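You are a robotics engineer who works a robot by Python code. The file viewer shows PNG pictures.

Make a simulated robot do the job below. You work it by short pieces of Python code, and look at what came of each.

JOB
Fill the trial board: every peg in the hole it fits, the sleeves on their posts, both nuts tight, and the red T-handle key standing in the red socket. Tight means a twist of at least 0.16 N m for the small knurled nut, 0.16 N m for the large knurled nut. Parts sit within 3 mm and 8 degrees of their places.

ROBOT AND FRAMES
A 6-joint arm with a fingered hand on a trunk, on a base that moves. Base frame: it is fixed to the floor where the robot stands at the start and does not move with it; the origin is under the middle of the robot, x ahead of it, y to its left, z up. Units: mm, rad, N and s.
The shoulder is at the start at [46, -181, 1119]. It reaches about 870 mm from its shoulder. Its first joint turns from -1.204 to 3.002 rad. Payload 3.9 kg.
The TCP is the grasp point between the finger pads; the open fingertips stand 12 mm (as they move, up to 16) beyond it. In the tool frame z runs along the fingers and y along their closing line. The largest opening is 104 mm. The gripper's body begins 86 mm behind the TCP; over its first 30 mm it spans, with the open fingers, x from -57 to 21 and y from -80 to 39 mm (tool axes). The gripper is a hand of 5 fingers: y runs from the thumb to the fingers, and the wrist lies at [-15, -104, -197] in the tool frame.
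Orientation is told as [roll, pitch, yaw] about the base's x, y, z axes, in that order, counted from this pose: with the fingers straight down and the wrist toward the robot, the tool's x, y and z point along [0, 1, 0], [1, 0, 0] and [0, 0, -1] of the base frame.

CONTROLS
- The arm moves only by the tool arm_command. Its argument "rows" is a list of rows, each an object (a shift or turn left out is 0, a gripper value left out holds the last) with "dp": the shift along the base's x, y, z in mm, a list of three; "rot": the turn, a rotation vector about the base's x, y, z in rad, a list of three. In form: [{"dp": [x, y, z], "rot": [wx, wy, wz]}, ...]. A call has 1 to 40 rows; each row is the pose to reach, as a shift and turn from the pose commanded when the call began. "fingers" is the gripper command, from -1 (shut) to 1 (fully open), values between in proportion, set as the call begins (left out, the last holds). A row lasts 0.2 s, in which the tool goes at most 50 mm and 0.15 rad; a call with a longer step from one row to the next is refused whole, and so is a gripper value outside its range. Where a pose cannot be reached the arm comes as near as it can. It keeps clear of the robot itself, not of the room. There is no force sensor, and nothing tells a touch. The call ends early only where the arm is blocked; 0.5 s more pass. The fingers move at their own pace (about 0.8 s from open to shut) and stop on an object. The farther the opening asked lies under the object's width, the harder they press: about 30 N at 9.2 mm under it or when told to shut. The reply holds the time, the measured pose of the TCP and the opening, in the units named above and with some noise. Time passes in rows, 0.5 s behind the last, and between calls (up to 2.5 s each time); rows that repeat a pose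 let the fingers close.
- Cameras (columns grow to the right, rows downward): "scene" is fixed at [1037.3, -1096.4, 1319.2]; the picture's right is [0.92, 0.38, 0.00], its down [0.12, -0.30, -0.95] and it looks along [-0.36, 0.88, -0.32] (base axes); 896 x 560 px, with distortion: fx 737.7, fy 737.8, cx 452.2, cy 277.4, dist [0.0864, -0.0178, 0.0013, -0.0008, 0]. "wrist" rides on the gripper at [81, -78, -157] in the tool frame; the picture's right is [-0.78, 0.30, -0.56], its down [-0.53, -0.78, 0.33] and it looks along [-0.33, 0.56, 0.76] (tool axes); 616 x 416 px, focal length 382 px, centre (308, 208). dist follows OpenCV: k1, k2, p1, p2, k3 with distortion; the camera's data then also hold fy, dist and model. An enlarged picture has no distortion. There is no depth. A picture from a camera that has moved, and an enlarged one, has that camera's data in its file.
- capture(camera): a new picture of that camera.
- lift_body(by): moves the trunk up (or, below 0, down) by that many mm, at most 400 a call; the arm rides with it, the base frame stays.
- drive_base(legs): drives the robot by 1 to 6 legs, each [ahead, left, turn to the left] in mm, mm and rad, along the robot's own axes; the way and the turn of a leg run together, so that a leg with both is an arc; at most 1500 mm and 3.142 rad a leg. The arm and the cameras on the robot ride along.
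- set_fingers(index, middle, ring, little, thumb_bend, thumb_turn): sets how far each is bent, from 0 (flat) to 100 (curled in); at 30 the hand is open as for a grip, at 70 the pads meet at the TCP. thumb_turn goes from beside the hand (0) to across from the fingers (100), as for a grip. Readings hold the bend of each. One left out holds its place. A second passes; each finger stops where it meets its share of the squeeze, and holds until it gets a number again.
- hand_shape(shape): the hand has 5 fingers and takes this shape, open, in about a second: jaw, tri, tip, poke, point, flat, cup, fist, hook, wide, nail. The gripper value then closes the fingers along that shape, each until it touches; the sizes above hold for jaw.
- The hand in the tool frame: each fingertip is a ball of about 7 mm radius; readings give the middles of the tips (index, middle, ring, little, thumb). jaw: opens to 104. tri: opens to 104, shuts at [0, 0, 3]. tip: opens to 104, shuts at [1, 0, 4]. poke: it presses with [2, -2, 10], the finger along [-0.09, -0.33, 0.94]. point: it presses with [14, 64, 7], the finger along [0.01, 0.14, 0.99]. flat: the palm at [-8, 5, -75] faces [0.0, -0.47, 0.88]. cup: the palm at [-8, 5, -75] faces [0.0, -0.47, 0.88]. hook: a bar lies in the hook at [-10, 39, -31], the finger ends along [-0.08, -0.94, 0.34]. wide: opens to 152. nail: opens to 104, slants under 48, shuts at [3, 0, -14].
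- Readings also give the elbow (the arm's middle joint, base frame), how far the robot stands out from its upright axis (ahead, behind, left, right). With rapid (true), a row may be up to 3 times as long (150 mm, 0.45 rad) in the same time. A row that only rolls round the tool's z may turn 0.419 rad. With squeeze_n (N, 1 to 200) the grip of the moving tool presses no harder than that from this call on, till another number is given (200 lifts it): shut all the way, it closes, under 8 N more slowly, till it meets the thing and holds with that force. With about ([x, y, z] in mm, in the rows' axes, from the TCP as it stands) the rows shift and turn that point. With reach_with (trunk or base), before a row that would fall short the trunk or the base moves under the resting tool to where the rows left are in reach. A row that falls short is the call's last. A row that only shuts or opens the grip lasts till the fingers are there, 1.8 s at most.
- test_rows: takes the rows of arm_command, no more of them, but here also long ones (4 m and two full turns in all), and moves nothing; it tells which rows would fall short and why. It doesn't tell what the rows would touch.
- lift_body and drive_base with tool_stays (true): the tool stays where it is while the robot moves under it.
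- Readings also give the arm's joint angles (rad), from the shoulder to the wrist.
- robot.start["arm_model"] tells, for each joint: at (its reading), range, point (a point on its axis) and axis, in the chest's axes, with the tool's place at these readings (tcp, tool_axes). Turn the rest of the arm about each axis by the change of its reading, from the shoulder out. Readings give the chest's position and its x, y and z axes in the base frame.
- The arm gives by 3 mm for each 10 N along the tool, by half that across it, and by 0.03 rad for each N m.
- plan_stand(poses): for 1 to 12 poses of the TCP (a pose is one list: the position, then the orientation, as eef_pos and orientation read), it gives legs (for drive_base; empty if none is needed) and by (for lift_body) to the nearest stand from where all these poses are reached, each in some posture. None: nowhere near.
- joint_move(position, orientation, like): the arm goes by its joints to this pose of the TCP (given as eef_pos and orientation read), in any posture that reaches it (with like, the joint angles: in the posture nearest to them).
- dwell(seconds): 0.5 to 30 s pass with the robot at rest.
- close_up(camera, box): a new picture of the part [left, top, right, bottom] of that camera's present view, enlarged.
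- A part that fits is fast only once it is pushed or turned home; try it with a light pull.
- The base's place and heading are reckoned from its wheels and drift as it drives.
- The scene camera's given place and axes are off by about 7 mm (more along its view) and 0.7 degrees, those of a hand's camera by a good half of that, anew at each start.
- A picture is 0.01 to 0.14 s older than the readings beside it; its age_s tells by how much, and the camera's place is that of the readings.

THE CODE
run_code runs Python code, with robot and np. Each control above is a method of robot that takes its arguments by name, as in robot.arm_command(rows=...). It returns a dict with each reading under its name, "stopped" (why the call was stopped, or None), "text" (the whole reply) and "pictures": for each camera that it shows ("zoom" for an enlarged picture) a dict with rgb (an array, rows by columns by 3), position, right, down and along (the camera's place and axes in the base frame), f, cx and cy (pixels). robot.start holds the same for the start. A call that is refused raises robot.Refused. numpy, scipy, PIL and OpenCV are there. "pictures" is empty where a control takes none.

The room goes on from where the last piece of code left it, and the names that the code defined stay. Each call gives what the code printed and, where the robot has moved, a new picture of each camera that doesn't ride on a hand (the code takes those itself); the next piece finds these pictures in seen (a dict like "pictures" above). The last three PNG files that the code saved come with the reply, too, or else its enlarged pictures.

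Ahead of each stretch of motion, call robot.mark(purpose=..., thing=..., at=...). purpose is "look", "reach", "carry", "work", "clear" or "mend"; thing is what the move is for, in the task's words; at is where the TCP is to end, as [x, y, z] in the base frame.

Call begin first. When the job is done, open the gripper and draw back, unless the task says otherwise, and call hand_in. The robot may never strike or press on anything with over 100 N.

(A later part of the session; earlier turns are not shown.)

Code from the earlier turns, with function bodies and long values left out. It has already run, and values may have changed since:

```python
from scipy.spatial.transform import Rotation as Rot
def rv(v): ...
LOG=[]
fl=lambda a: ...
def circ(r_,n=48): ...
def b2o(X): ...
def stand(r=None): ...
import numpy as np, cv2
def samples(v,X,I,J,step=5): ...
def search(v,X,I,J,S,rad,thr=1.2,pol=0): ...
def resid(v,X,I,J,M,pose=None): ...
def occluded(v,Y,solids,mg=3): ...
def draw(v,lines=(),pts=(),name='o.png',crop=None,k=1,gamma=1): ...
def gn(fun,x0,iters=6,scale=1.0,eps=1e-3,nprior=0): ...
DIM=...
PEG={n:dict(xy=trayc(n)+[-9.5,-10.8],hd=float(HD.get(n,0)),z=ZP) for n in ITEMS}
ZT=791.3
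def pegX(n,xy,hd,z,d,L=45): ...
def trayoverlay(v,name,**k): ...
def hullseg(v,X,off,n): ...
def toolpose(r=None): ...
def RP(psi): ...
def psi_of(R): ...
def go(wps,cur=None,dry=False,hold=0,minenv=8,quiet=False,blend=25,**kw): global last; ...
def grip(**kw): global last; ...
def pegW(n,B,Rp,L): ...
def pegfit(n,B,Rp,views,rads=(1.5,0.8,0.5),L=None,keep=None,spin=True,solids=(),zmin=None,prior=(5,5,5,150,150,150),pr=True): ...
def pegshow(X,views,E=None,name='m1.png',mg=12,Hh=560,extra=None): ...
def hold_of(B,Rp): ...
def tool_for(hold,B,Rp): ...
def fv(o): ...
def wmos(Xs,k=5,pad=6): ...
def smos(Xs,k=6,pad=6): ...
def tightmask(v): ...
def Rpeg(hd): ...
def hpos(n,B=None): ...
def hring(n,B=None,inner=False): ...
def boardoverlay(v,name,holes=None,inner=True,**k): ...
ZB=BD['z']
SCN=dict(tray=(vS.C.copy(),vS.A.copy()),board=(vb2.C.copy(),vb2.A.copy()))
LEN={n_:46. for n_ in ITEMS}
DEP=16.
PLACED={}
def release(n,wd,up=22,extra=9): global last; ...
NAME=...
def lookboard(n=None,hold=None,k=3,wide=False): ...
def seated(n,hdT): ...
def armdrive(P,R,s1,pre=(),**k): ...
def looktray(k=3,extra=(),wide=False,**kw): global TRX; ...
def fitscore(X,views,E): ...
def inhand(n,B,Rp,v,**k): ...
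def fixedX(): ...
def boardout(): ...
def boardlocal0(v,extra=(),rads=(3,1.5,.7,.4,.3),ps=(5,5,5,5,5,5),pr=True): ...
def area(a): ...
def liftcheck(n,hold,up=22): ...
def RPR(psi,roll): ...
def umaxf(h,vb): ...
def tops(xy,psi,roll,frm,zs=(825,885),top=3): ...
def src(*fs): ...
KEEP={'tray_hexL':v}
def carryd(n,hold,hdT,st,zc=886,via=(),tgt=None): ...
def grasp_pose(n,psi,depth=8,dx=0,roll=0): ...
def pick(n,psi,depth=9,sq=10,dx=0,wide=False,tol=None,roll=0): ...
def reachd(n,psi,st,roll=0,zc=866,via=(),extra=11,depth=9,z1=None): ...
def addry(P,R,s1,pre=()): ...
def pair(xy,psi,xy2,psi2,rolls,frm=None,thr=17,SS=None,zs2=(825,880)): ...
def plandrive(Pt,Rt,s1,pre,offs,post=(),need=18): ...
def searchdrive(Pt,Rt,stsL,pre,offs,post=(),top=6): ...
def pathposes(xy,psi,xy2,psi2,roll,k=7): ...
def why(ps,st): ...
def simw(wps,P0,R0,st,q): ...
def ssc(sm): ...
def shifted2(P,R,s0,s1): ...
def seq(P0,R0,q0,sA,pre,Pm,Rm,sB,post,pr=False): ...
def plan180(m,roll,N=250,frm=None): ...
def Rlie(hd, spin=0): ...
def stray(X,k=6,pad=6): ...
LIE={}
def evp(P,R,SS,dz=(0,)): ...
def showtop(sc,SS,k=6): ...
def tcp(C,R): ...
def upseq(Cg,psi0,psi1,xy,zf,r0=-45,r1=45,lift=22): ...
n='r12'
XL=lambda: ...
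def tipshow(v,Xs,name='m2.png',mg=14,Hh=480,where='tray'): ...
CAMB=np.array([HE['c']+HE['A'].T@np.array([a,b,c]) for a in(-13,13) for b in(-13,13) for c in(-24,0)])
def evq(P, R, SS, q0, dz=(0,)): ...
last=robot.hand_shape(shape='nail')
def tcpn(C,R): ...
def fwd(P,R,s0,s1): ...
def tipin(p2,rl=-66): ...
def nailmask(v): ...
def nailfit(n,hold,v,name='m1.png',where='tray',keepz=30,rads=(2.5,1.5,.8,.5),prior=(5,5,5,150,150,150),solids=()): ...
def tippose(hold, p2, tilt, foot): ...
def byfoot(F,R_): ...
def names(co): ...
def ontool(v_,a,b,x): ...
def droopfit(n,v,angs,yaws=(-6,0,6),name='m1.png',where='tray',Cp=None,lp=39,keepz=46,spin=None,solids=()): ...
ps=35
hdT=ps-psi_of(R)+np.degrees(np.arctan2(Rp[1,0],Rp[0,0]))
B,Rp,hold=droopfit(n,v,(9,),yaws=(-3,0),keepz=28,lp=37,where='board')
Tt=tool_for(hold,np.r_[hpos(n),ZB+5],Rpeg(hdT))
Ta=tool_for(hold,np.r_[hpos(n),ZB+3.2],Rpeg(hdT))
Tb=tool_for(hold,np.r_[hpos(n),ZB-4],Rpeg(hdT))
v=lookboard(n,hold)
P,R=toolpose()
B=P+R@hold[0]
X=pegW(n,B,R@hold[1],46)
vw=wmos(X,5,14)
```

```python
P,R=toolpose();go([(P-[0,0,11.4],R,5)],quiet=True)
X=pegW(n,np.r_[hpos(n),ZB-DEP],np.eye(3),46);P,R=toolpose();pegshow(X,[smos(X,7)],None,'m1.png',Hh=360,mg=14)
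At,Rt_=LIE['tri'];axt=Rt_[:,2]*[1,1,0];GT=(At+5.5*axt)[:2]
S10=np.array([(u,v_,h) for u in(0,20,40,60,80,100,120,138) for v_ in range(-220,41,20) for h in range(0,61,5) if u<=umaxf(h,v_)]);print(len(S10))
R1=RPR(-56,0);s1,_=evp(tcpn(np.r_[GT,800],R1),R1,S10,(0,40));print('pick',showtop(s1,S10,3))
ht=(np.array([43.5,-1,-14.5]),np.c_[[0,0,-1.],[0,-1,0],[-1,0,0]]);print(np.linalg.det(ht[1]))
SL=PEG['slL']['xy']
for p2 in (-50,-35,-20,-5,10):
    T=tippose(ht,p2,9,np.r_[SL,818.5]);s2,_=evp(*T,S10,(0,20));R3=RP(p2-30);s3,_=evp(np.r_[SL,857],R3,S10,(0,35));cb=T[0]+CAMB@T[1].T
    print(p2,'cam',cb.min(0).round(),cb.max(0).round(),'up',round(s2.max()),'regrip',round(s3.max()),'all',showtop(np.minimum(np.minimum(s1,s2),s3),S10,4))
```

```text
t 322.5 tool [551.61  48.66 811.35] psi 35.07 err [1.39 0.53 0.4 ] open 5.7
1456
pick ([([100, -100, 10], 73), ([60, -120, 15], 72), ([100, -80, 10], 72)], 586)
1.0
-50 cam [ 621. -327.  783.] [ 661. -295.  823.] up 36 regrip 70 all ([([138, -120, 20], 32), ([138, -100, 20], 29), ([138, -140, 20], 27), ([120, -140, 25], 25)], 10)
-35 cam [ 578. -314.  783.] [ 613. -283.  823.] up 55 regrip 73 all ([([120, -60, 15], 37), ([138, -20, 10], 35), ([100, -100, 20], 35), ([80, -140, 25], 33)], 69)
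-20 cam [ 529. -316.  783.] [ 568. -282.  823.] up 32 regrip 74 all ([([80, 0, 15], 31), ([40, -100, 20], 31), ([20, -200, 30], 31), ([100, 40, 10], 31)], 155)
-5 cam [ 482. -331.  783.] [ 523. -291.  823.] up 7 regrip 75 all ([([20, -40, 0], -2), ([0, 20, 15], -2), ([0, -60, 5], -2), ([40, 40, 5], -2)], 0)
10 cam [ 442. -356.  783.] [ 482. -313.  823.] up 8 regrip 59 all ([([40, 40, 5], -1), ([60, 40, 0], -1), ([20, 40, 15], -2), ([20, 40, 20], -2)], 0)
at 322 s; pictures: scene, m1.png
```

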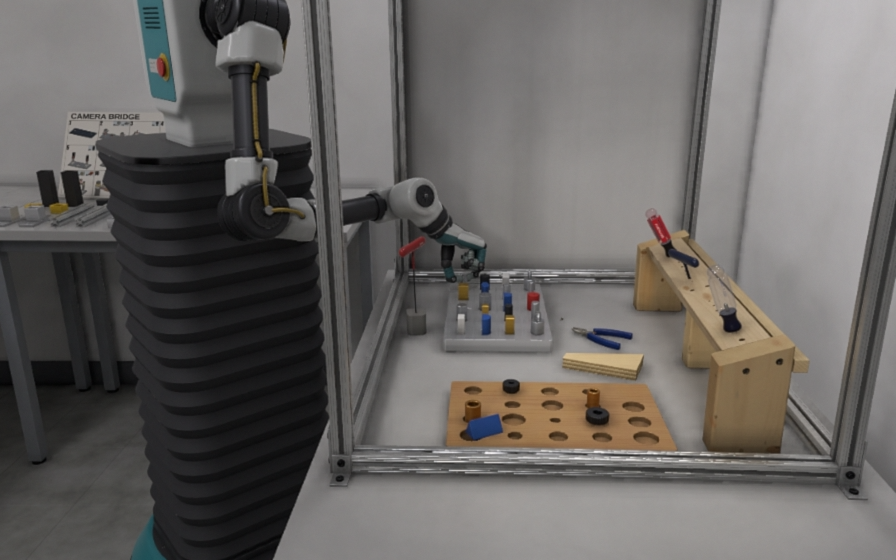

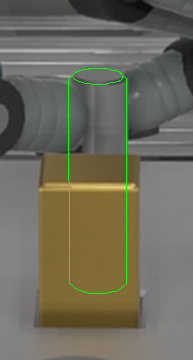

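```python
R1=RPR(-56,0);P1=tcpn(np.r_[GT,ZT+8.5],R1);P,R=toolpose();q0=np.array(last['joint angles']);s0=stand();res=[]
for sA in ((95,-50,14),(100,-70,17),(80,-40,15),(70,-80,19)):
    T=tippose(ht,-28,9,np.r_[SL,818.5]);su=evp(*T,[sA],(0,20))[0][0]
    for off in ((0,0),(30,30)):
        sc,o=seq(P,R,q0,s0,[(np.r_[P[:2],860],R)],np.r_[P1[:2]+off,858],R1,sA,[(P1+[0,0,35],R1),(P1,R1)]);res.append((round(min(sc,su)),round(sc),round(su),sA,off))
res.sort(reverse=True);print(res)
_,_,_,sA,off=res[0];assert res[0][0]>20
release('r12',12,extra=9);PLACED['r12']=hdT
n='tri';area('tray');P,R=toolpose();robot.mark(purpose='mend',thing=NAME[n],at=fl(b2o(P1)))
armdrive(np.r_[P1[:2]+off,858],R1,sA,pre=[(np.r_[P[:2],860],R)],fingers=fv(31))
v=looktray(wide=True,extra=XL());trayoverlay(v,'m1.png',k=0.6);KEEP['tray_tri']=v
seated('r12',hdT);seated('trap',PLACED['trap'])
```

```text
[(20, 20, 35, (95, -50, 14), (0, 0)), (19, 19, 28, (80, -40, 15), (0, 0)), (17, 17, 39, (100, -70, 17), (30, 30)), (17, 17, 31, (70, -80, 19), (30, 30)), (17, 17, 28, (80, -40, 15), (30, 30)), (15, 15, 35, (95, -50, 14), (30, 30)), (14, 14, 31, (70, -80, 19), (0, 0)), (10, 10, 39, (100, -70, 17), (0, 0))]
Traceback (most recent call last):
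  File "code210", line 8, in <module>
    _,_,_,sA,off=res[0];assert res[0][0]>20
                               ^^^^^^^^^^^^
AssertionError
at 322 s; pictures: none, as the robot has not moved
```

```python
seq(P,R,q0,s0,[(np.r_[P[:2],860],R)],np.r_[P1[:2],858],R1,(95,-50,14),[(P1+[0,0,35],R1),(P1,R1)],pr=True);res=[]
for sA in ((95,-50,14),(100,-70,17),(115,-55,15)):
    for off in ((0,0),(20,0),(25,25)):
        for z in (875,895):
            sc,o=seq(P,R,q0,s0,[(np.r_[P[:2],866],R)],np.r_[P1[:2]+off,z],R1,sA,[(P1+[0,0,35],R1),(P1,R1)]);res.append((round(sc),sA,off,z))
res.sort(reverse=True);print(res[:8])
```

```text
arm {'err': np.float64(0.0), 'env': 20, 'near': {'postL': (39, 8), 'keyh': (20, 5), 'keys': (32, 4)}, 'bellows': 32, 'smin': 76, 'lim': np.float64(0.5), 'q': array([-0.18,  0.77,  0.  ,  1.58,  0.13, -1.23,  1.4 ]), 'n': 12} 
 drive (31, {}, 130, 182, array([[ 697., -141.,  858.],
       [ 570., -524.,  858.]])) 
 post {'err': np.float64(0.0), 'env': 80, 'near': {}, 'bellows': 102, 'smin': 81, 'lim': np.float64(0.81), 'q': array([-0.09,  0.61,  0.  ,  1.32, -0.02, -1.04,  1.34]), 'n': 4}
[(38, (115, -55, 15), (25, 25), 895), (38, (95, -50, 14), (25, 25), 895), (38, (95, -50, 14), (20, 0), 895), (38, (95, -50, 14), (0, 0), 895), (37, (100, -70, 17), (25, 25), 895), (35, (100, -70, 17), (20, 0), 895), (34, (115, -55, 15), (20, 0), 895), (31, (115, -55, 15), (25, 25), 875)]
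at 322 s; pictures: none, as the robot has not moved
```

```python
release('r12',12,extra=9);PLACED['r12']=hdT
n='tri';area('tray');P,R=toolpose();robot.mark(purpose='mend',thing=NAME[n],at=fl(b2o(P1)))
armdrive(np.r_[P1[:2],892],R1,(100,-52,14.5),pre=[(np.r_[P[:2],866],R)],fingers=fv(31))
v=looktray(wide=True,extra=XL());trayoverlay(v,'m1.png',k=0.6);KEEP['tray_tri']=v
seated('r12',hdT);seated('trap',PLACED['trap'])
```

```text
t 323.8 open 22.4 [72.0, 94.0, 96.0, 98.0, 50.0, 100.0] [[2.3, 18.2, -14.6], [-7.8, -3.4, -48.0], [2.4, -17.8, -15.4]] None
12 rows {'err': np.float64(0.0), 'env': 36, 'near': {'postL': (40, 8), 'keyh': (36, 5)}, 'bellows': 33, 'smin': 55, 'lim': np.float64(0.47), 'q': array([-0.29,  0.92,  0.  ,  1.72,  0.23, -1.28,  1.51])} every row is in reach
drive (62, {}, 130, 178, array([[ 691., -148.,  892.],
       [ 570., -524.,  892.]]))
t 326.6 tool [ 690.15 -148.08  892.35] psi -30.19 err [-0.67 -0.56  0.35] open 31.1
stand [ 99.69 -47.8   15.02] t 328.8
tray fit (562, np.float64(0.32), np.float64(0.78)) [329, 327, 319, 315, 299, 275, 244, 242, 226]
tool [ 568.47 -521.19  890.36] shift [-1.62 -0.64 -0.72] dyaw(mrad) -6.5 tilt vs reading [-0.26  5.35] tilt [-0.89  4.97]
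r12 top above board 30.75
trap top above board 29.77
at 329 s; pictures: scene, m1.png, m3.png
```

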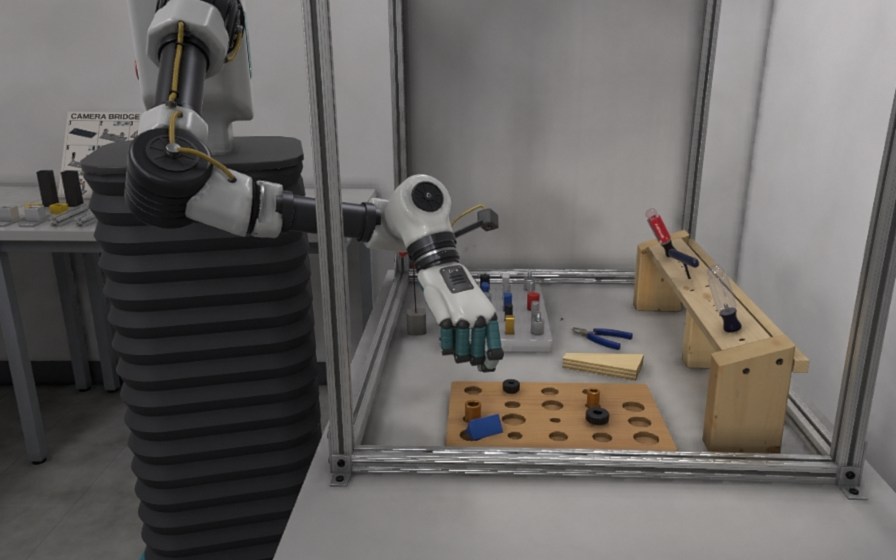

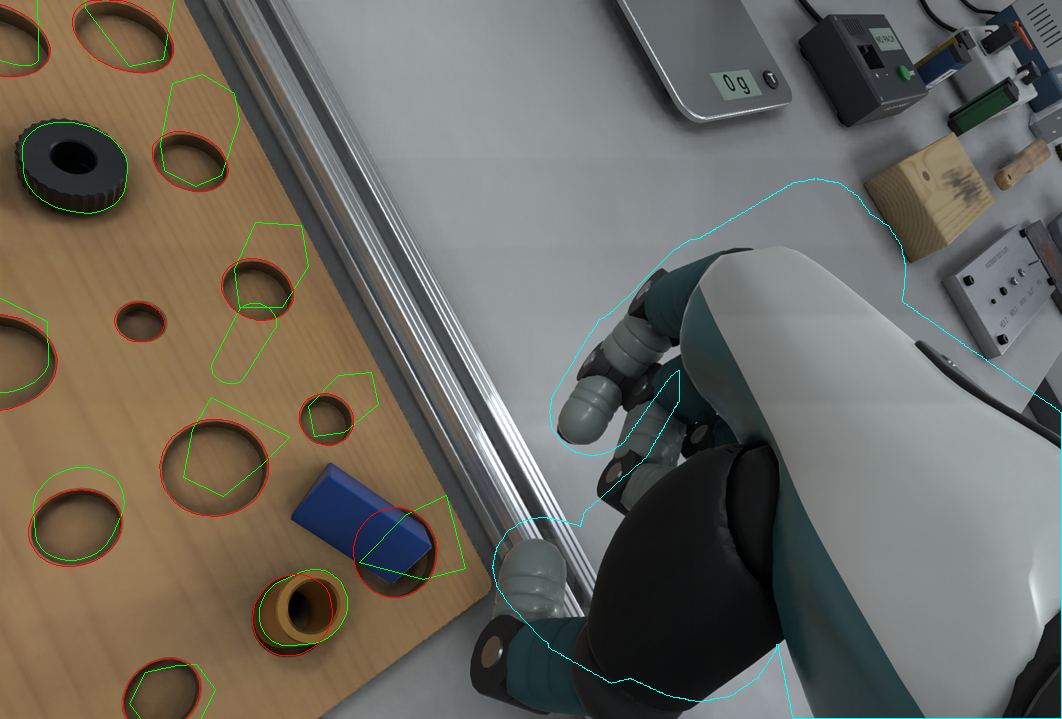

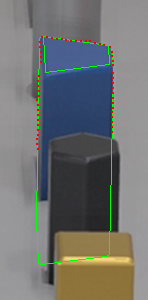

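```python
vs=stray(XL()[0],6,16);nailmask(v)
B,Rp,X,E=pegfit('tri',*LIE['tri'],[v,vs],rads=(1.2,.8,.5),prior=(5,5,.3,15,15,150));LIE['tri']=(B,Rp);pegshow(X,[v,vs],E,'m2.png',Hh=380,mg=12)
L_=[(v.pr(np.array([[u_,a,b] for u_ in rng_])),col) for a,b,col,rng_ in((-565,810,'red',(600,620)),(-567.6,803.7,'yellow',(620,640)),(-565,780,'cyan',(600,620)),(-570,780,'magenta',(620,640)),(-595,803.7,'lime',(620,640)),(-595,810,'orange',(600,620)))]
c=v.pr(np.array([620,-575,800.]));draw(v,L_,name='m1.png',crop=(c[0]-200,c[1]-170,c[0]+200,c[1]+170),k=2.2,gamma=.9);
```

```text
peg [ 566.41 -523.81  801.02] axis [880.88 473.34] hd -47.03 n [155, 151] med [0.38, 0.32] sd [0.02 0.02 0.03 2.26 1.28 0.94]
at 329 s; pictures: m2.png, m1.png
```

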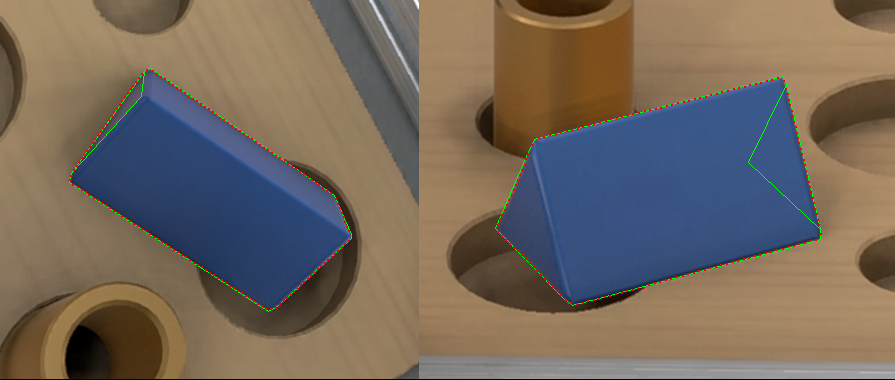

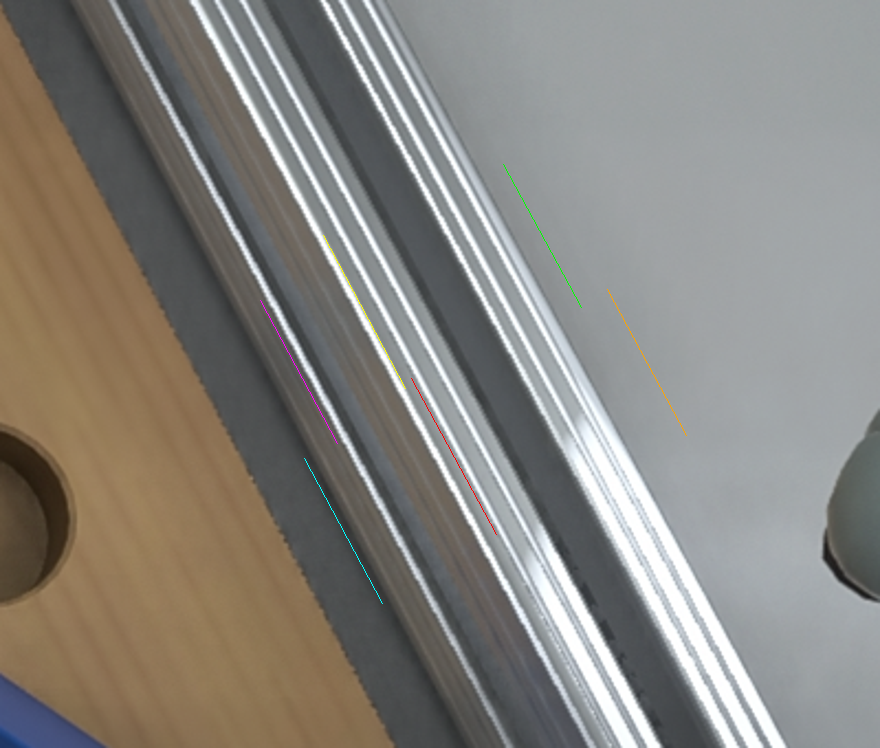

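```python
At,Rt_=LIE['tri'];axt=Rt_[:,2]*[1,1,0];GT=(At+5.5*axt)[:2];R1=RPR(-56.5,0)
P1=tcpn(np.r_[GT,ZT+8.5],R1)-R1[:,1]*0.7
go([(P1+[0,0,45],R1,28),(P1+[0,0,27],R1,12)],hold=1)
v=looktray(extra=XL());P,R=toolpose();print(R.T@(P-P1),last['fingertips'][0],last['fingertips'][4])
XS=pegX('slL',PEG['slL']['xy'],0,PEG['slL']['z'],DIM['slL'],24)
vw,vs=tipshow(v,[XL()[0],XS],mg=22);print('sleeve in tool xy',(R.T@(np.r_[SL,800]-P1))[:2])
```

```text
6 rows {'err': np.float64(0.0), 'env': 68, 'near': {}, 'bellows': 121, 'smin': 59, 'lim': np.float64(0.76), 'q': array([-0.18,  0.7 ,  0.  ,  1.46,  0.06, -1.12,  1.41])} every row is in reach
t 330.2 tool [ 570.02 -522.34  815.53] psi -56.29 err [0.85 0.61 0.97] open 31.1
tray fit (503, np.float64(0.44), np.float64(0.71)) [258, 245, 244]
tool [ 569.42 -521.91  814.62] shift [ 0.01 -0.21 -0.9 ] dyaw(mrad) 1.1 tilt vs reading [-1.67  1.03] tilt [-2.99 -2.  ]
[  0.73  -0.74 -27.06] [1.8, 23.3, -13.3] [2.3, -23.3, -14.6]
tips [array([ 583.9, -540.3,  827.9]), array([ 558.5, -501.2,  829.2])]
sleeve in tool xy [ 27.01 -36.47]
at 330 s; pictures: scene, m2.png
```

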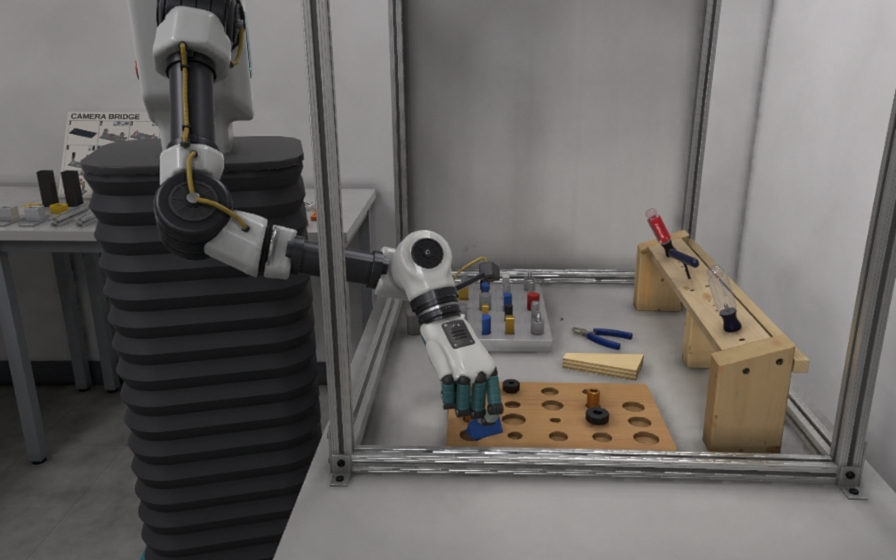

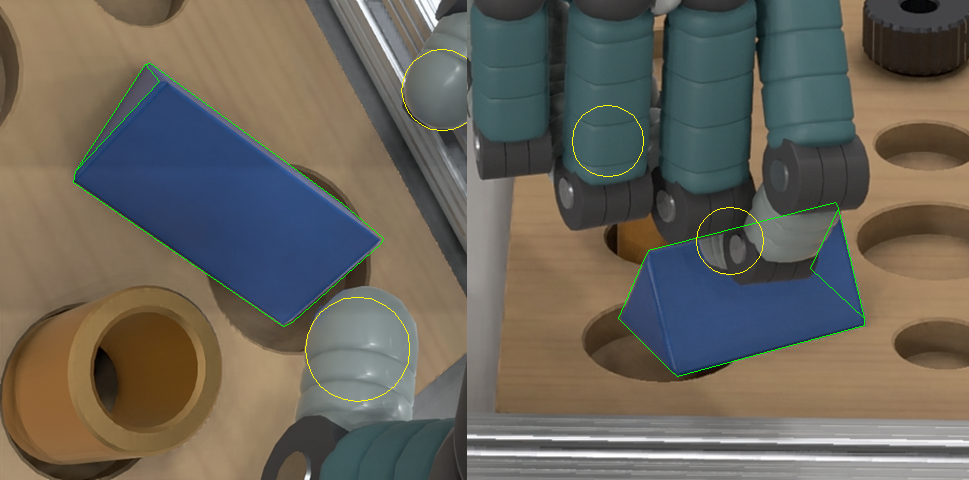

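```python
Pq=P1-[0,0,1.8]
go([(Pq+[0,0,14],R1,9),(Pq,R1,6)],quiet=True,blend=3)
grip(fingers=-1,squeeze_n=5)
v=looktray(extra=XL());vw,vs=tipshow(v,[XL()[0]],mg=14);P,R=toolpose();print(R.T@(P-P1))
```

```text
t 331.3 tool [ 569.66 -522.41  785.83] psi -56.23 err [0.49 0.54 0.08] open 31.1
t 332.6 open 15.5 [74.0, 95.0, 97.0, 98.0, 50.0, 100.0] [[3.4, 13.4, -14.1], [-9.3, -4.0, -51.1], [2.6, -16.2, -15.9]] None
tray fit (489, np.float64(0.6), np.float64(0.64)) [220, 211, 207]
tool [ 568.72 -523.45  785.76] shift [-0.31  0.86 -0.13] dyaw(mrad) 5.6 tilt vs reading [-0.71 -3.62] tilt [ 3.43 -2.12]
tips [array([ 579. , -532.7,  799.9]), array([ 561.8, -508.5,  801.6])]
[-0.65  0.16  1.8 ]
at 333 s; pictures: scene, m2.png
```

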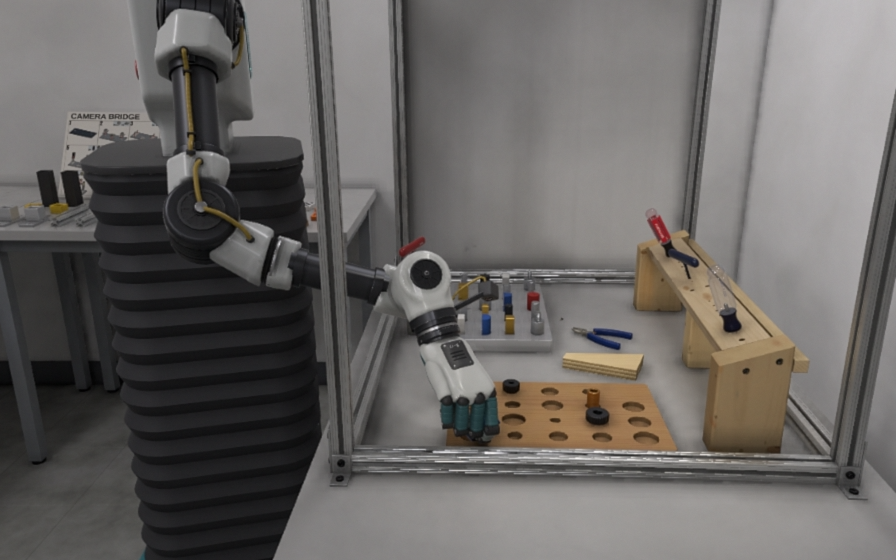

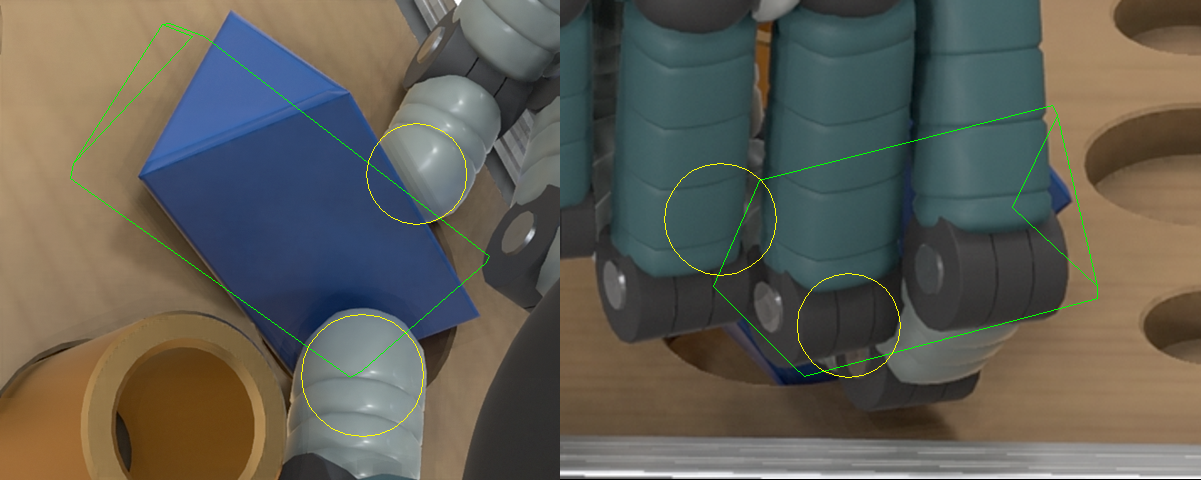

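```python
def tilted(B,Rp,ang,back=0):
    # tip the lying peg about its rim line, 16 mm from end A
    piv=B+Rp[:,2]*16-[0,0,7.5];D=rv(np.cross(Rp[:,2],[0,0,1.])*np.radians(ang));return piv+D@(B-piv)-Rp[:,2]*back,D@Rp
vw=wmos(np.vstack([XL()[0],XL()[0]+[0,0,20]]),5,6);vw.C,vw.A=v.C.copy(),v.A.copy();nailmask(vw);res=[]
for ang in (18,24,30):
    for back in (-2,0,2):
        o=pegfit('tri',*tilted(*LIE['tri'],ang,back),[vw],rads=(3,2,1,.6),pr=False,zmin=ZT+.5);res.append((fitscore(o[2],[vw],o[3]),ang,back)+o[:2])
res.sort(key=lambda a:-a[0]);print([(round(a[0]),a[1],a[2]) for a in res])
B,Rp,X,E=pegfit('tri',res[0][3],res[0][4],[vw],rads=(.6,.4),zmin=ZT+.5);pegshow(X,[vw,stray(X,6,8)],None,'m1.png',Hh=480,mg=12)
print('incline',np.degrees(np.arcsin(Rp[2,2])),'lowest',X[:,2].min()-ZT,'x axis',Rp[:,0])
for t in (0,4): print('tip in peg frame',Rp.T@(P+R@np.array(last['fingertips'][t])-B))
```

```text
[(180, 30, -2), (180, 30, 0), (180, 24, 0), (180, 24, 2), (178, 30, 2), (173, 24, -2), (171, 18, -2), (157, 18, 2), (45, 18, 0)]
peg [ 565.38 -524.31  789.83] axis [753.75 421.02] hd -148.33 n [194] med [0.07] sd [0.04 0.04 0.07 0.82 1.41 0.92]
incline 30.303114918599665 lowest -9.938980987463992 x axis [-0.43 -0.27  0.86]
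tip in peg frame [ 5.02 13.83 11.83]
tip in peg frame [  7.53 -15.67   9.93]
at 333 s; pictures: m1.png
```

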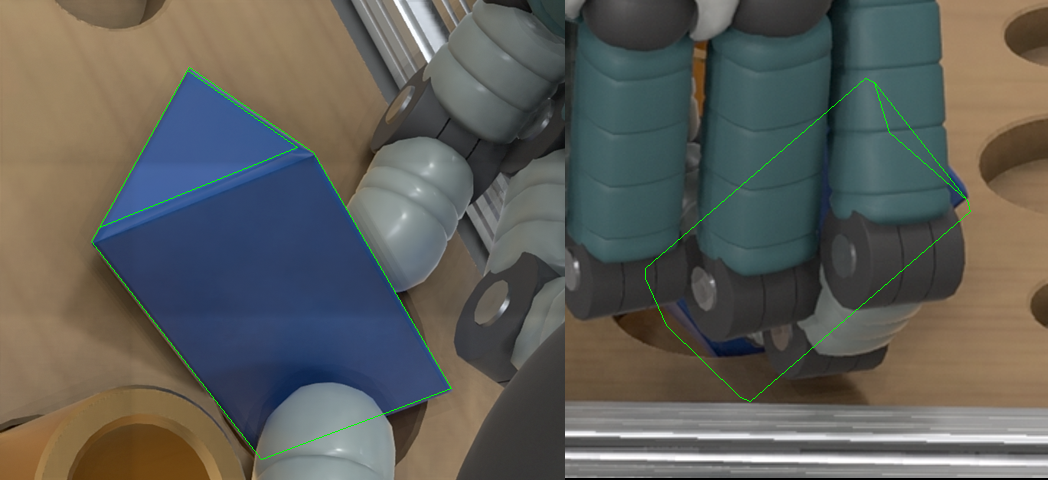

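```python
P,R=toolpose()
grip(fingers=fv(31))
go([(P+[0,0,38],R,14)],quiet=True)
v=looktray(extra=XL());nailmask(v);vs=stray(XL()[0],6,18)
tipshow(v,[XL()[0]],mg=20)
```

```text
t 333.9 open 32.2 [70.0, 93.0, 95.0, 97.0, 50.0, 100.0] [[2.4, 21.7, -13.2], [-9.4, -4.1, -46.5], [2.5, -24.0, -14.6]] None
t 334.9 tool [ 568.88 -523.83  822.9 ] psi -56.02 err [ 0.15 -0.38 -0.86] open 31.5
tray fit (494, np.float64(0.61), np.float64(0.67)) [223, 222, 217]
tool [ 567.84 -525.02  823.68] shift [ 0.51 -1.12  1.03] dyaw(mrad) -2.7 tilt vs reading [ 0.8  -3.36] tilt [ 1.83 -0.26]
tips [array([ 581.9, -541.7,  836.9]), array([ 556.6, -503.7,  838.3])]
at 335 s; pictures: scene, m2.png
```

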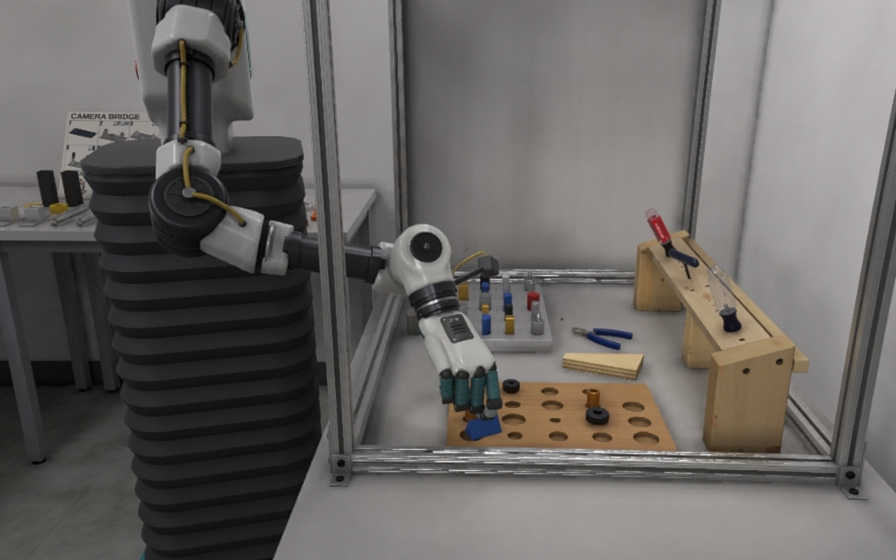

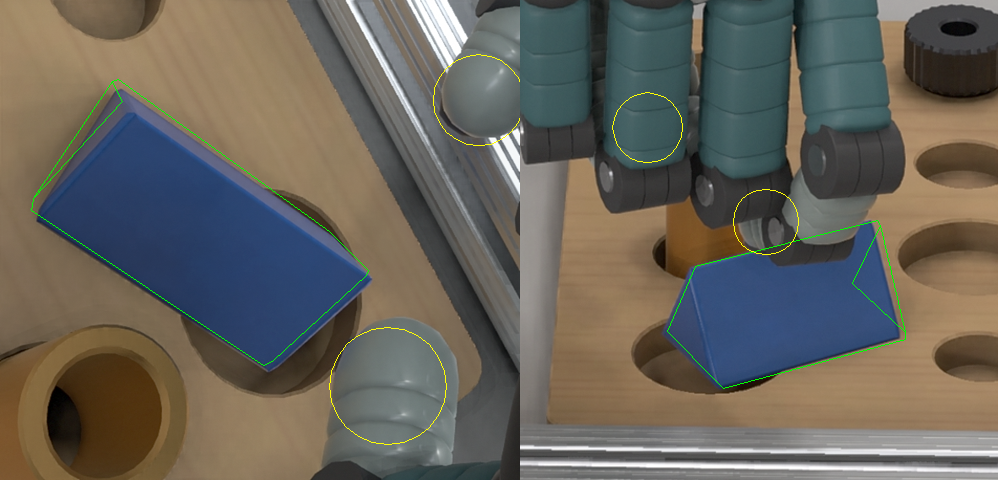

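```python
v=looktray(extra=XL(),wide=True);trayoverlay(v,'m1.png',k=.6);nailmask(v)
B,Rp,X,E=pegfit('tri',*LIE['tri'],[v,vs],rads=(1.5,.8,.5),prior=(5,5,.3,15,15,150));LIE['tri']=(B,Rp);pegshow(X,[v,vs],E,'m2.png',Hh=300,mg=12)
At,Rt_=LIE['tri'];axt=Rt_[:,2]*[1,1,0];hdt=np.degrees(np.arctan2(axt[1],axt[0]));Mid=(At+23*axt)[:2];s0=stand();print(hdt,Mid,s0)
for rl in (0,-10,-20,-30):
    Ra_=RPR(hdt,rl);Rb_=RPR(2,rl);sa,_=evp(tcp(np.r_[Mid,804.5],Ra_),Ra_,S10,(0,40));sb,_=evp(tcp(np.r_[545.6,-413,804.5],Rb_),Rb_,S10,(0,40))
    Rc_=RP(-88);sc_,_=evp(tcpn(np.r_[528,-413,800],Rc_),Rc_,S10,(0,40));T=tippose(ht,-28,9,np.r_[SL,818.5]);sd_,_=evp(*T,S10,(0,20))
    print(rl,'here',[round(evp(p_,r_,[s0],(0,40))[0][0]) for p_,r_ in((tcp(np.r_[Mid,804.5],Ra_),Ra_),(tcp(np.r_[545.6,-413,804.5],Rb_),Rb_),(tcpn(np.r_[528,-413,800],Rc_),Rc_))],'best',showtop(np.minimum.reduce([sa,sb,sc_,sd_]),S10,4))
```

```text
tray fit (497, np.float64(0.41), np.float64(0.73)) [259, 246, 226, 224, 224, 223, 222, 221, 221]
tool [ 568.11 -524.88  823.73] shift [0.27 0.14 0.05] dyaw(mrad) -3.8 tilt vs reading [-0.85  1.89] tilt [-3.42 -1.91]
peg [ 565.3  -524.08  801.01] axis [874.42 485.16] hd -69.21 n [193, 141] med [0.29, 0.43] sd [0.01 0.02 0.03 1.79 1.21 0.79]
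29.023219787421443 [ 585.41 -512.93] [101.62 -45.88  14.66]
0 here [-19, 30, 39] best ([([138, 0, 0], 15), ([138, 20, 5], 14), ([120, -20, 0], 12), ([120, 0, 0], 12)], 0)
-10 here [7, 41, 39] best ([([80, -100, 15], 7), ([60, -120, 15], 7), ([40, -100, 20], 7), ([138, -80, 10], 7)], 0)
-20 here [7, 53, 39] best ([([40, -120, 25], 7), ([80, -140, 20], 7), ([80, -160, 20], 7), ([138, -100, 15], 7)], 0)
-30 here [17, 55, 39] best ([([60, -160, 25], 23), ([40, -140, 25], 23), ([40, -160, 25], 23), ([40, -180, 25], 23)], 40)
at 335 s; pictures: m1.png, m2.png
```

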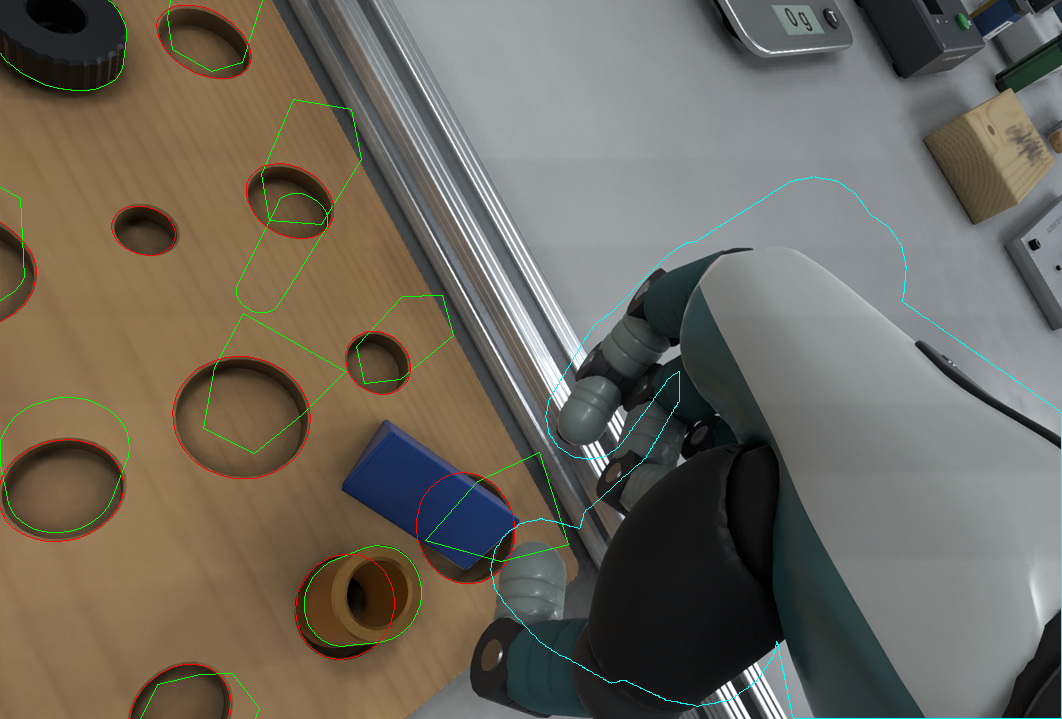

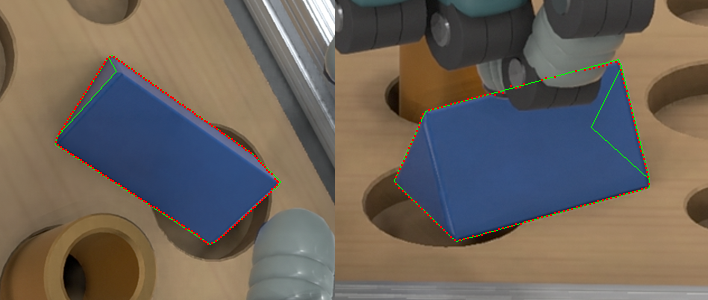

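```python
LEN['slL']=LEN['slS']=32
XS=pegW('slL',np.r_[SL,PEG['slL']['z']-32],np.eye(3),32);vs2=stray(XS,6,8)
B,Rp,X,E=pegfit('slL',np.r_[SL,PEG['slL']['z']-32],np.eye(3),[v],rads=(2,1.2,.6,.4),spin=False,zmin=ZT+2,prior=(3,3,.05,1,1,50));pegshow(X,[v,vs2],E,'m1.png',Hh=360,mg=8)
P,R=toolpose();q0=np.array(last['joint angles'])
for rl in (-30,-35,-40,-45):
    Ra_=RPR(hdt,rl);Pa=tcp(np.r_[Mid,804.5],Ra_);Rb_=RPR(2,rl);Pb=tcp(np.r_[545.6,-413,804.5],Rb_)
    a=simw([(np.r_[P[:2],850],R),(Pa+[0,0,42],Ra_),(Pa,Ra_)],P,R,s0,q0);b=simw([(Pa+[0,0,35],Ra_),(Pb+[0,0,35],Rb_),(Pb,Rb_)],Pa,Ra_,s0,a['q'])
    print(rl,round(ssc(a)),a['near'],a['smin'],a['bellows'],'|',round(ssc(b)),b['near'],b['smin'],b['bellows'])
```

```text
peg [ 571.3  -477.56  785.78] axis [ 0.33 -0.26] hd -0.0 n [79] med [0.39] sd [0.03 0.04 0.05 0.99 0.96 0.5 ]
Traceback (most recent call last):
  File "code219", line 4, in <module>
    B,Rp,X,E=pegfit('slL',np.r_[SL,PEG['slL']['z']-32],np.eye(3),[v],rads=(2,1.2,.6,.4),spin=False,zmin=ZT+2,prior=(3,3,.05,1,1,50));pegshow(X,[v,vs2],E,'m1.png',Hh=360,mg=8)
                                                                                                                                     ~~~~~~~^^^^^^^^^^^^^^^^^^^^^^^^^^^^^^^^^^
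  File "code56", line 27, in pegshow
    ims.append(draw(v,[(pp[np.r_[hh,hh[0]]],'lime'),(pp[np.r_[0:n,0]],'lime')]+ex,[(E[k][2],'red')] if E else [],name=None,crop=(*lo,*hi),k=Hh/(hi[1]-lo[1]),gamma=.75))
                                                                                    ~^^^
IndexError: list index out of range
at 335 s; pictures: 2140_zoom.png
```

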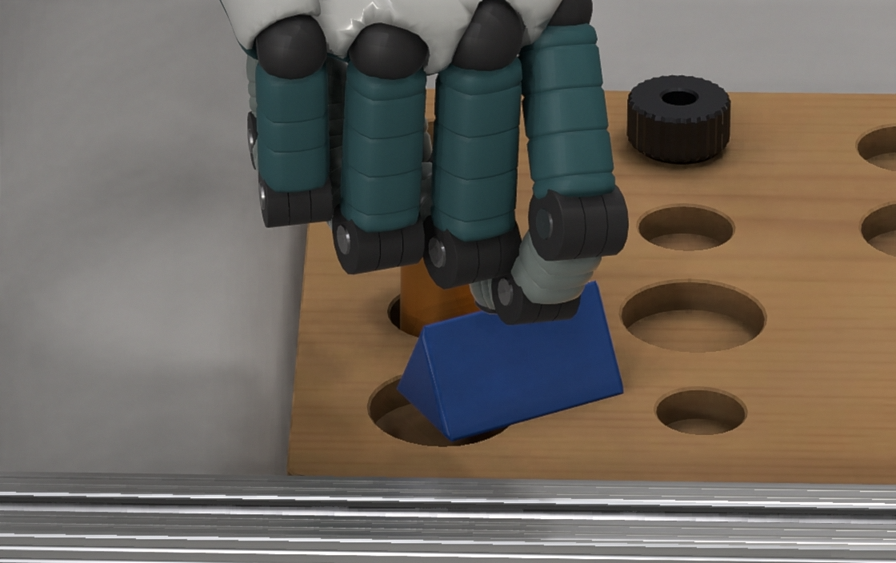

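```python
def cylmesh(x,z0,c=0.8,N=40):
    cx,cy,r_,zt=x[:4];P_=circ(1,N);return np.vstack([np.c_[P_*(r_-c)+[cx,cy],np.full(N,zt)],np.c_[P_*r_+[cx,cy],np.full(N,zt-c)],np.c_[P_*r_+[cx,cy],np.full(N,z0+c)],np.c_[P_*(r_-c)+[cx,cy],np.full(N,z0)]])
def cylfit(x0,z0,views,rads=(2,1.2,.7,.5),zmin=None,solids=(),c=0.8,prior=(5,5,3,5),name=None,Hh=260,shift=0):
    x=np.array(x0,float);xp=x.copy()
    for rad in rads:
        X=cylmesh(x,z0,c);E=[]
        for v_ in views:
            I,J=hullseg(v_,X,0,len(X));I,J,S=samples(v_,X,I,J,4)
            if not len(I): E.append((I,J,np.zeros((0,2)),np.zeros(0)));continue
            Y=X[I]+(X[J]-X[I])*S[:,None];M,ok,w_=search(v_,X,I,J,S,rad*v_.ppm(X[0]),thr=.8)
            if zmin is not None: ok&=Y[:,2]>zmin
            if len(solids): ok&=~occluded(v_,Y,solids,3)
            E.append((I[ok],J[ok],M[ok],w_[ok]))
        def fun(d):
            X=cylmesh(x+d,z0,c);return np.concatenate([resid(v_,X,I,J,M)*w_/.6 for v_,(I,J,M,w_) in zip(views,E) if len(I)]+[(x+d-xp)/np.array(prior)])
        d,sd=gn(fun,np.zeros(4),4,1.5,nprior=4);x=x+d
    X=cylmesh(x,z0,c);print(x.round(2),'n',[len(e[0]) for e in E],'med',[round(float(np.median(np.abs(resid(v_,X,*e[:3])))),2) if len(e[0]) else None for v_,e in zip(views,E)])
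    if name: pegshow(X,views,E,name,Hh=Hh,mg=4)
    return x
def inview(v_,X,mg=20):
    X=np.atleast_2d(X);pp=v_.pr(X)
    if ((X-v_.C)@v_.A[2]).min()<50 or pp.min()<mg or pp[:,0].max()>v_.w-mg or pp[:,1].max()>v_.h-mg: return False
    return not v_.mask[pp[:,1].astype(int),pp[:,0].astype(int)].mean()>.15
KEEP['tray_tri2']=v;CY={}
for m,x0,nm in (('slL',[571.3,-477.5,11,817.5],'m1.png'),('slS',[744.6,-434.2,8.9,817.5],'m2.png')):
    Vs=[w_ for k,w_ in KEEP.items() if k.startswith('tray') and inview(w_,cylmesh(x0,ZT))][-5:]
    CY[m]=cylfit(x0,ZT-8,Vs,zmin=ZT+3,name=nm)
```

```text
[ 571.44 -477.25   11.22  818.5 ] n [58, 79] med [0.8, 0.28]
[ 744.64 -434.2     8.97  817.58] n [65, 47, 47, 64, 49] med [0.31, 0.55, 0.38, 0.63, 0.29]
at 335 s; pictures: m1.png, m2.png
```

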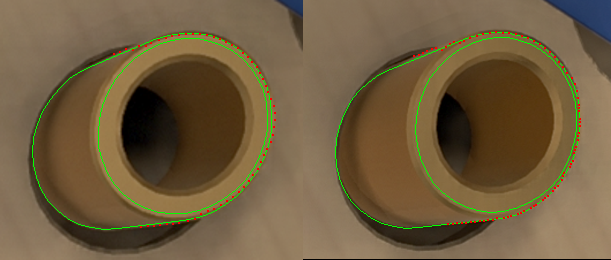

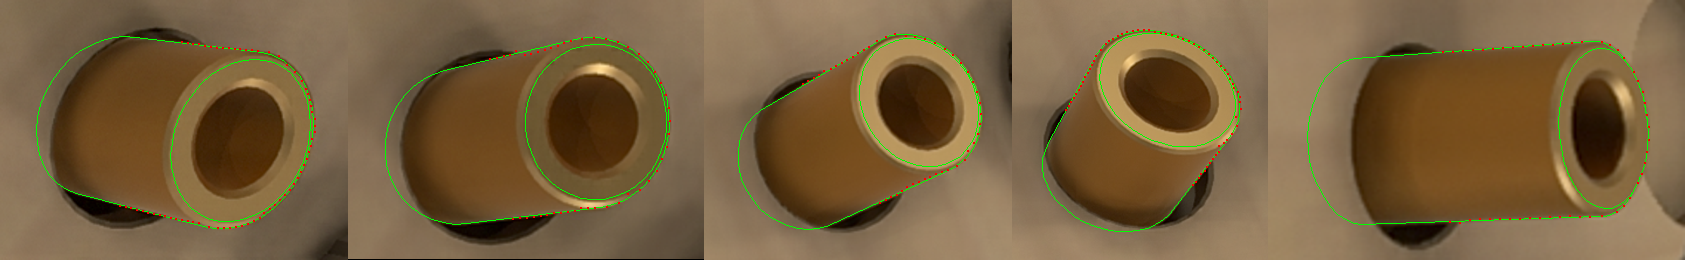

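```python
PEG['slS'].update(xy=CY['slS'][:2].copy(),z=817.5);PEG['slL'].update(xy=np.array([571.4,-477.4]),z=817.5);DIM['slS']=[9.0];DIM['slL']=[11.25];SL=PEG['slL']['xy']
P,R=toolpose();q0=np.array(last['joint angles'])
for rl in (-30,-35,-40,-45):
    Ra_=RPR(hdt,rl);Pa=tcp(np.r_[Mid,804.5],Ra_);Rb_=RPR(2,rl);Pb=tcp(np.r_[545.6,-413,804.5],Rb_)
    a=simw([(np.r_[P[:2],850],R),(Pa+[0,0,42],Ra_),(Pa,Ra_)],P,R,s0,q0);b=simw([(Pa+[0,0,35],Ra_),(Pb+[0,0,35],Rb_),(Pb,Rb_)],Pa,Ra_,s0,a['q'])
    print(rl,round(ssc(a)),a['near'],a['smin'],a['bellows'],'|',round(ssc(b)),b['near'],b['smin'],b['bellows'])
```

```text
-30 23 {'postR': (23, 6)} 43 135 | 23 {'postR': (23, 6)} 45 62
-35 21 {'postR': (34, 6)} 41 134 | 22 {'postR': (34, 6)} 42 51
-40 13 {'rail': (34, 8)} 33 125 | 16 {'keyh': (33, 5)} 36 41
-45 4 {'rail': (19, 8)} 24 119 | 8 {'rail': (30, 8), 'keyh': (27, 5)} 28 33
at 335 s; pictures: none, as the robot has not moved
```

```python
rl=-31;Ra_=RPR(hdt,rl);C0=np.array([0.2,-0.3,3.0]);Pa=tcp(np.r_[Mid,804.3],Ra_)
robot.mark(purpose='mend',thing=NAME[n],at=fl(b2o(Pa)))
go([(np.r_[P[:2],848],R),(Pa+[0,0,42],Ra_)],fingers=fv(80))
last=robot.hand_shape(shape='tip');LOG.append(last)
go([(Pa+[0,0,16],Ra_,9)],fingers=fv(58),hold=2)
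v=looktray(extra=XL(),wide=True);P,R=toolpose();print(RP(hdt).T@(P-Pa),last['fingertips'][0],last['fingertips'][4]);tipshow(v,[XL()[0]],mg=22);
```

```text
15 rows {'err': np.float64(0.0), 'env': 26, 'near': {'postR': (26, 6)}, 'bellows': 135, 'smin': 42, 'lim': np.float64(0.67), 'q': array([-0.48,  0.94,  0.  ,  1.6 ,  0.22, -0.42,  0.14])} every row is in reach
t 338.4 tool [ 586.25 -511.9   850.38] psi 29.27 err [ 1.24 -0.32  1.4 ] open 82.6
6 rows {'err': np.float64(0.0), 'env': 25, 'near': {'postR': (25, 6)}, 'bellows': 151, 'smin': 42, 'lim': np.float64(0.69), 'q': array([-0.4 ,  0.84,  0.  ,  1.52,  0.26, -0.41, -0.01])} every row is in reach
t 341.1 tool [ 586.43 -510.36  823.68] psi 29.04 err [1.42 1.22 0.7 ] open 56.2
tray fit (643, np.float64(0.53), np.float64(0.66)) [293, 292, 291, 286, 283, 271, 266, 264, 240]
tool [ 585.04 -512.11  822.46] shift [ 0.48 -1.46  0.29] dyaw(mrad) -1.2 tilt vs reading [-6.17 -1.07] tilt [ 253.56 -454.74]
[ -0.48  -0.23 -15.49] [-0.2, 35.7, 3.5] [0.2, -35.2, 2.7]
tips [array([ 617.2, -496.5,  819.7]), array([ 554.8, -530.2,  819.9])]
at 341 s; pictures: scene, m2.png
```

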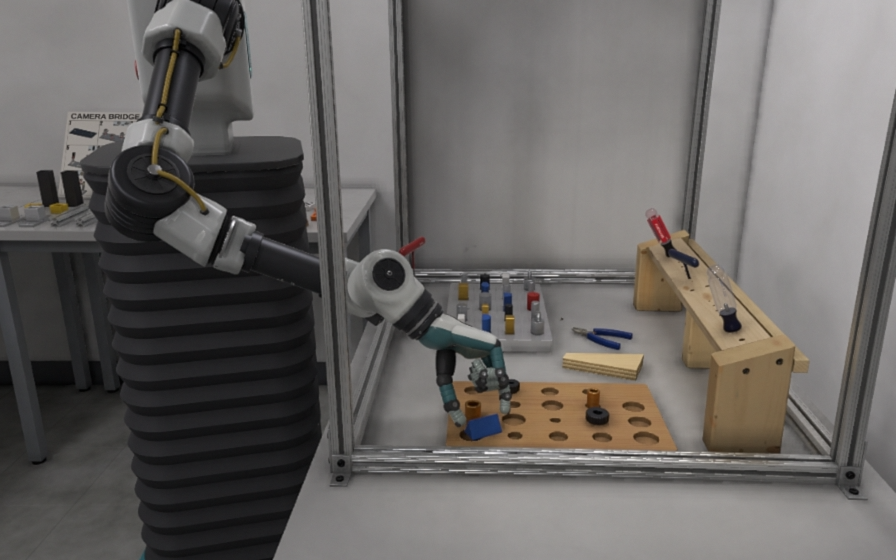

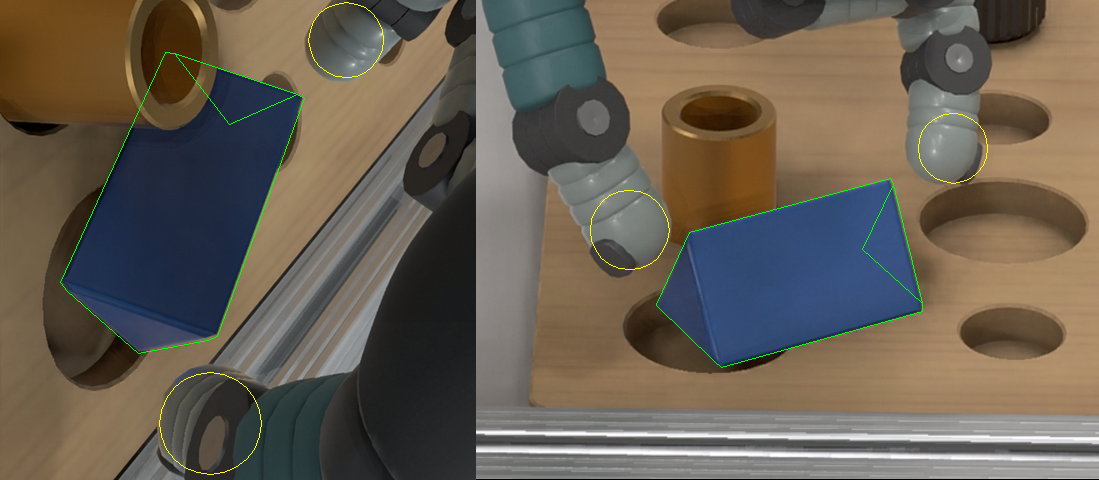

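```python
go([(Pa-[0,0,.3],Ra_,6)],quiet=True)
P,R=toolpose();hold=(Ra_.T@(At-Pa+[0,0,.3]),Ra_.T@Rt_)
grip(fingers=-1,squeeze_n=8)
go([(Pa+[0,0,32],Ra_,9)],quiet=True);print(last['fingertips'][0],last['fingertips'][4])
XL0=XL();P,R=toolpose();Xn=pegW(n,P+R@hold[0],R@hold[1],46);v=looktray(extra=[Xn]);P,R=toolpose();Xn=pegW(n,P+R@hold[0],R@hold[1],46)
def trifit(hold,v,mask=tightmask,name='m1.png',where='tray',rads=(2.5,1.5,.8,.5),zmin=None,solids=(),prior=(5,5,5,150,150,150)):
    P,R=toolpose();X=pegW('tri',P+R@hold[0],R@hold[1],46);vw=wmos(X,5,10);vw.C,vw.A=v.C.copy(),v.A.copy();mask(vw);vs=smos(X,6,8);vs.C,vs.A=[a.copy() for a in SCN[where]];ft=np.array(last['fingertips'],float)
    def ks(Y0,m):
        ok=np.ones(len(m),bool)
        for t,r_ in((ft[0],11),(ft[4],13)): ok&=np.linalg.norm(m-vs.pr(P+R@t),axis=1)>r_*vs.ppm(P)
        return ok
    B,Rp,X,E=pegfit('tri',P+R@hold[0],R@hold[1],[vw,vs],rads=rads,keep=[None,ks],zmin=zmin,solids=solids,prior=prior);pegshow(X,[vw,vs],E,name,Hh=420,mg=12);h=hold_of(B,Rp)
    print('hold',h[0],'turned',np.degrees(Rot.from_matrix(h[1]@hold[1].T).as_rotvec()));return B,Rp,h
B,Rp,hold=trifit(hold,v)
```

```text
t 342.0 tool [ 586.13 -512.7   809.17] psi 29.03 err [ 1.12 -1.12  2.49] open 56.7
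t 343.5 open 42.5 [54.0, 96.0, 98.0, 99.0, 52.0, 100.0] [[0.2, 27.3, 3.3], [-9.3, -4.3, -52.7], [-0.4, -28.8, 1.3]] None
t 344.7 tool [ 583.56 -511.57  839.27] psi 29.03 err [-1.45  0.01  0.29] open 40.8
[0.2, 27.3, 3.3] [0.4, -28.4, 3.2]
tray fit (681, np.float64(0.56), np.float64(0.68)) [300, 299, 281]
tool [ 583.1  -510.97  838.86] shift [-0.35  0.35 -1.24] dyaw(mrad) -1.0 tilt vs reading [-3.41  0.58] tilt [ 248.29 -449.63]
peg [ 564.02 -523.49  832.36] axis [868.59 495.26] hd 138.67 n [248, 94] med [0.07, 0.51] sd [0.03 0.02 0.02 1.34 1.07 0.92]
hold [  1.86 -22.77   6.44] turned [-1.06 -3.34 -0.13]
at 345 s; pictures: scene, m1.png
```

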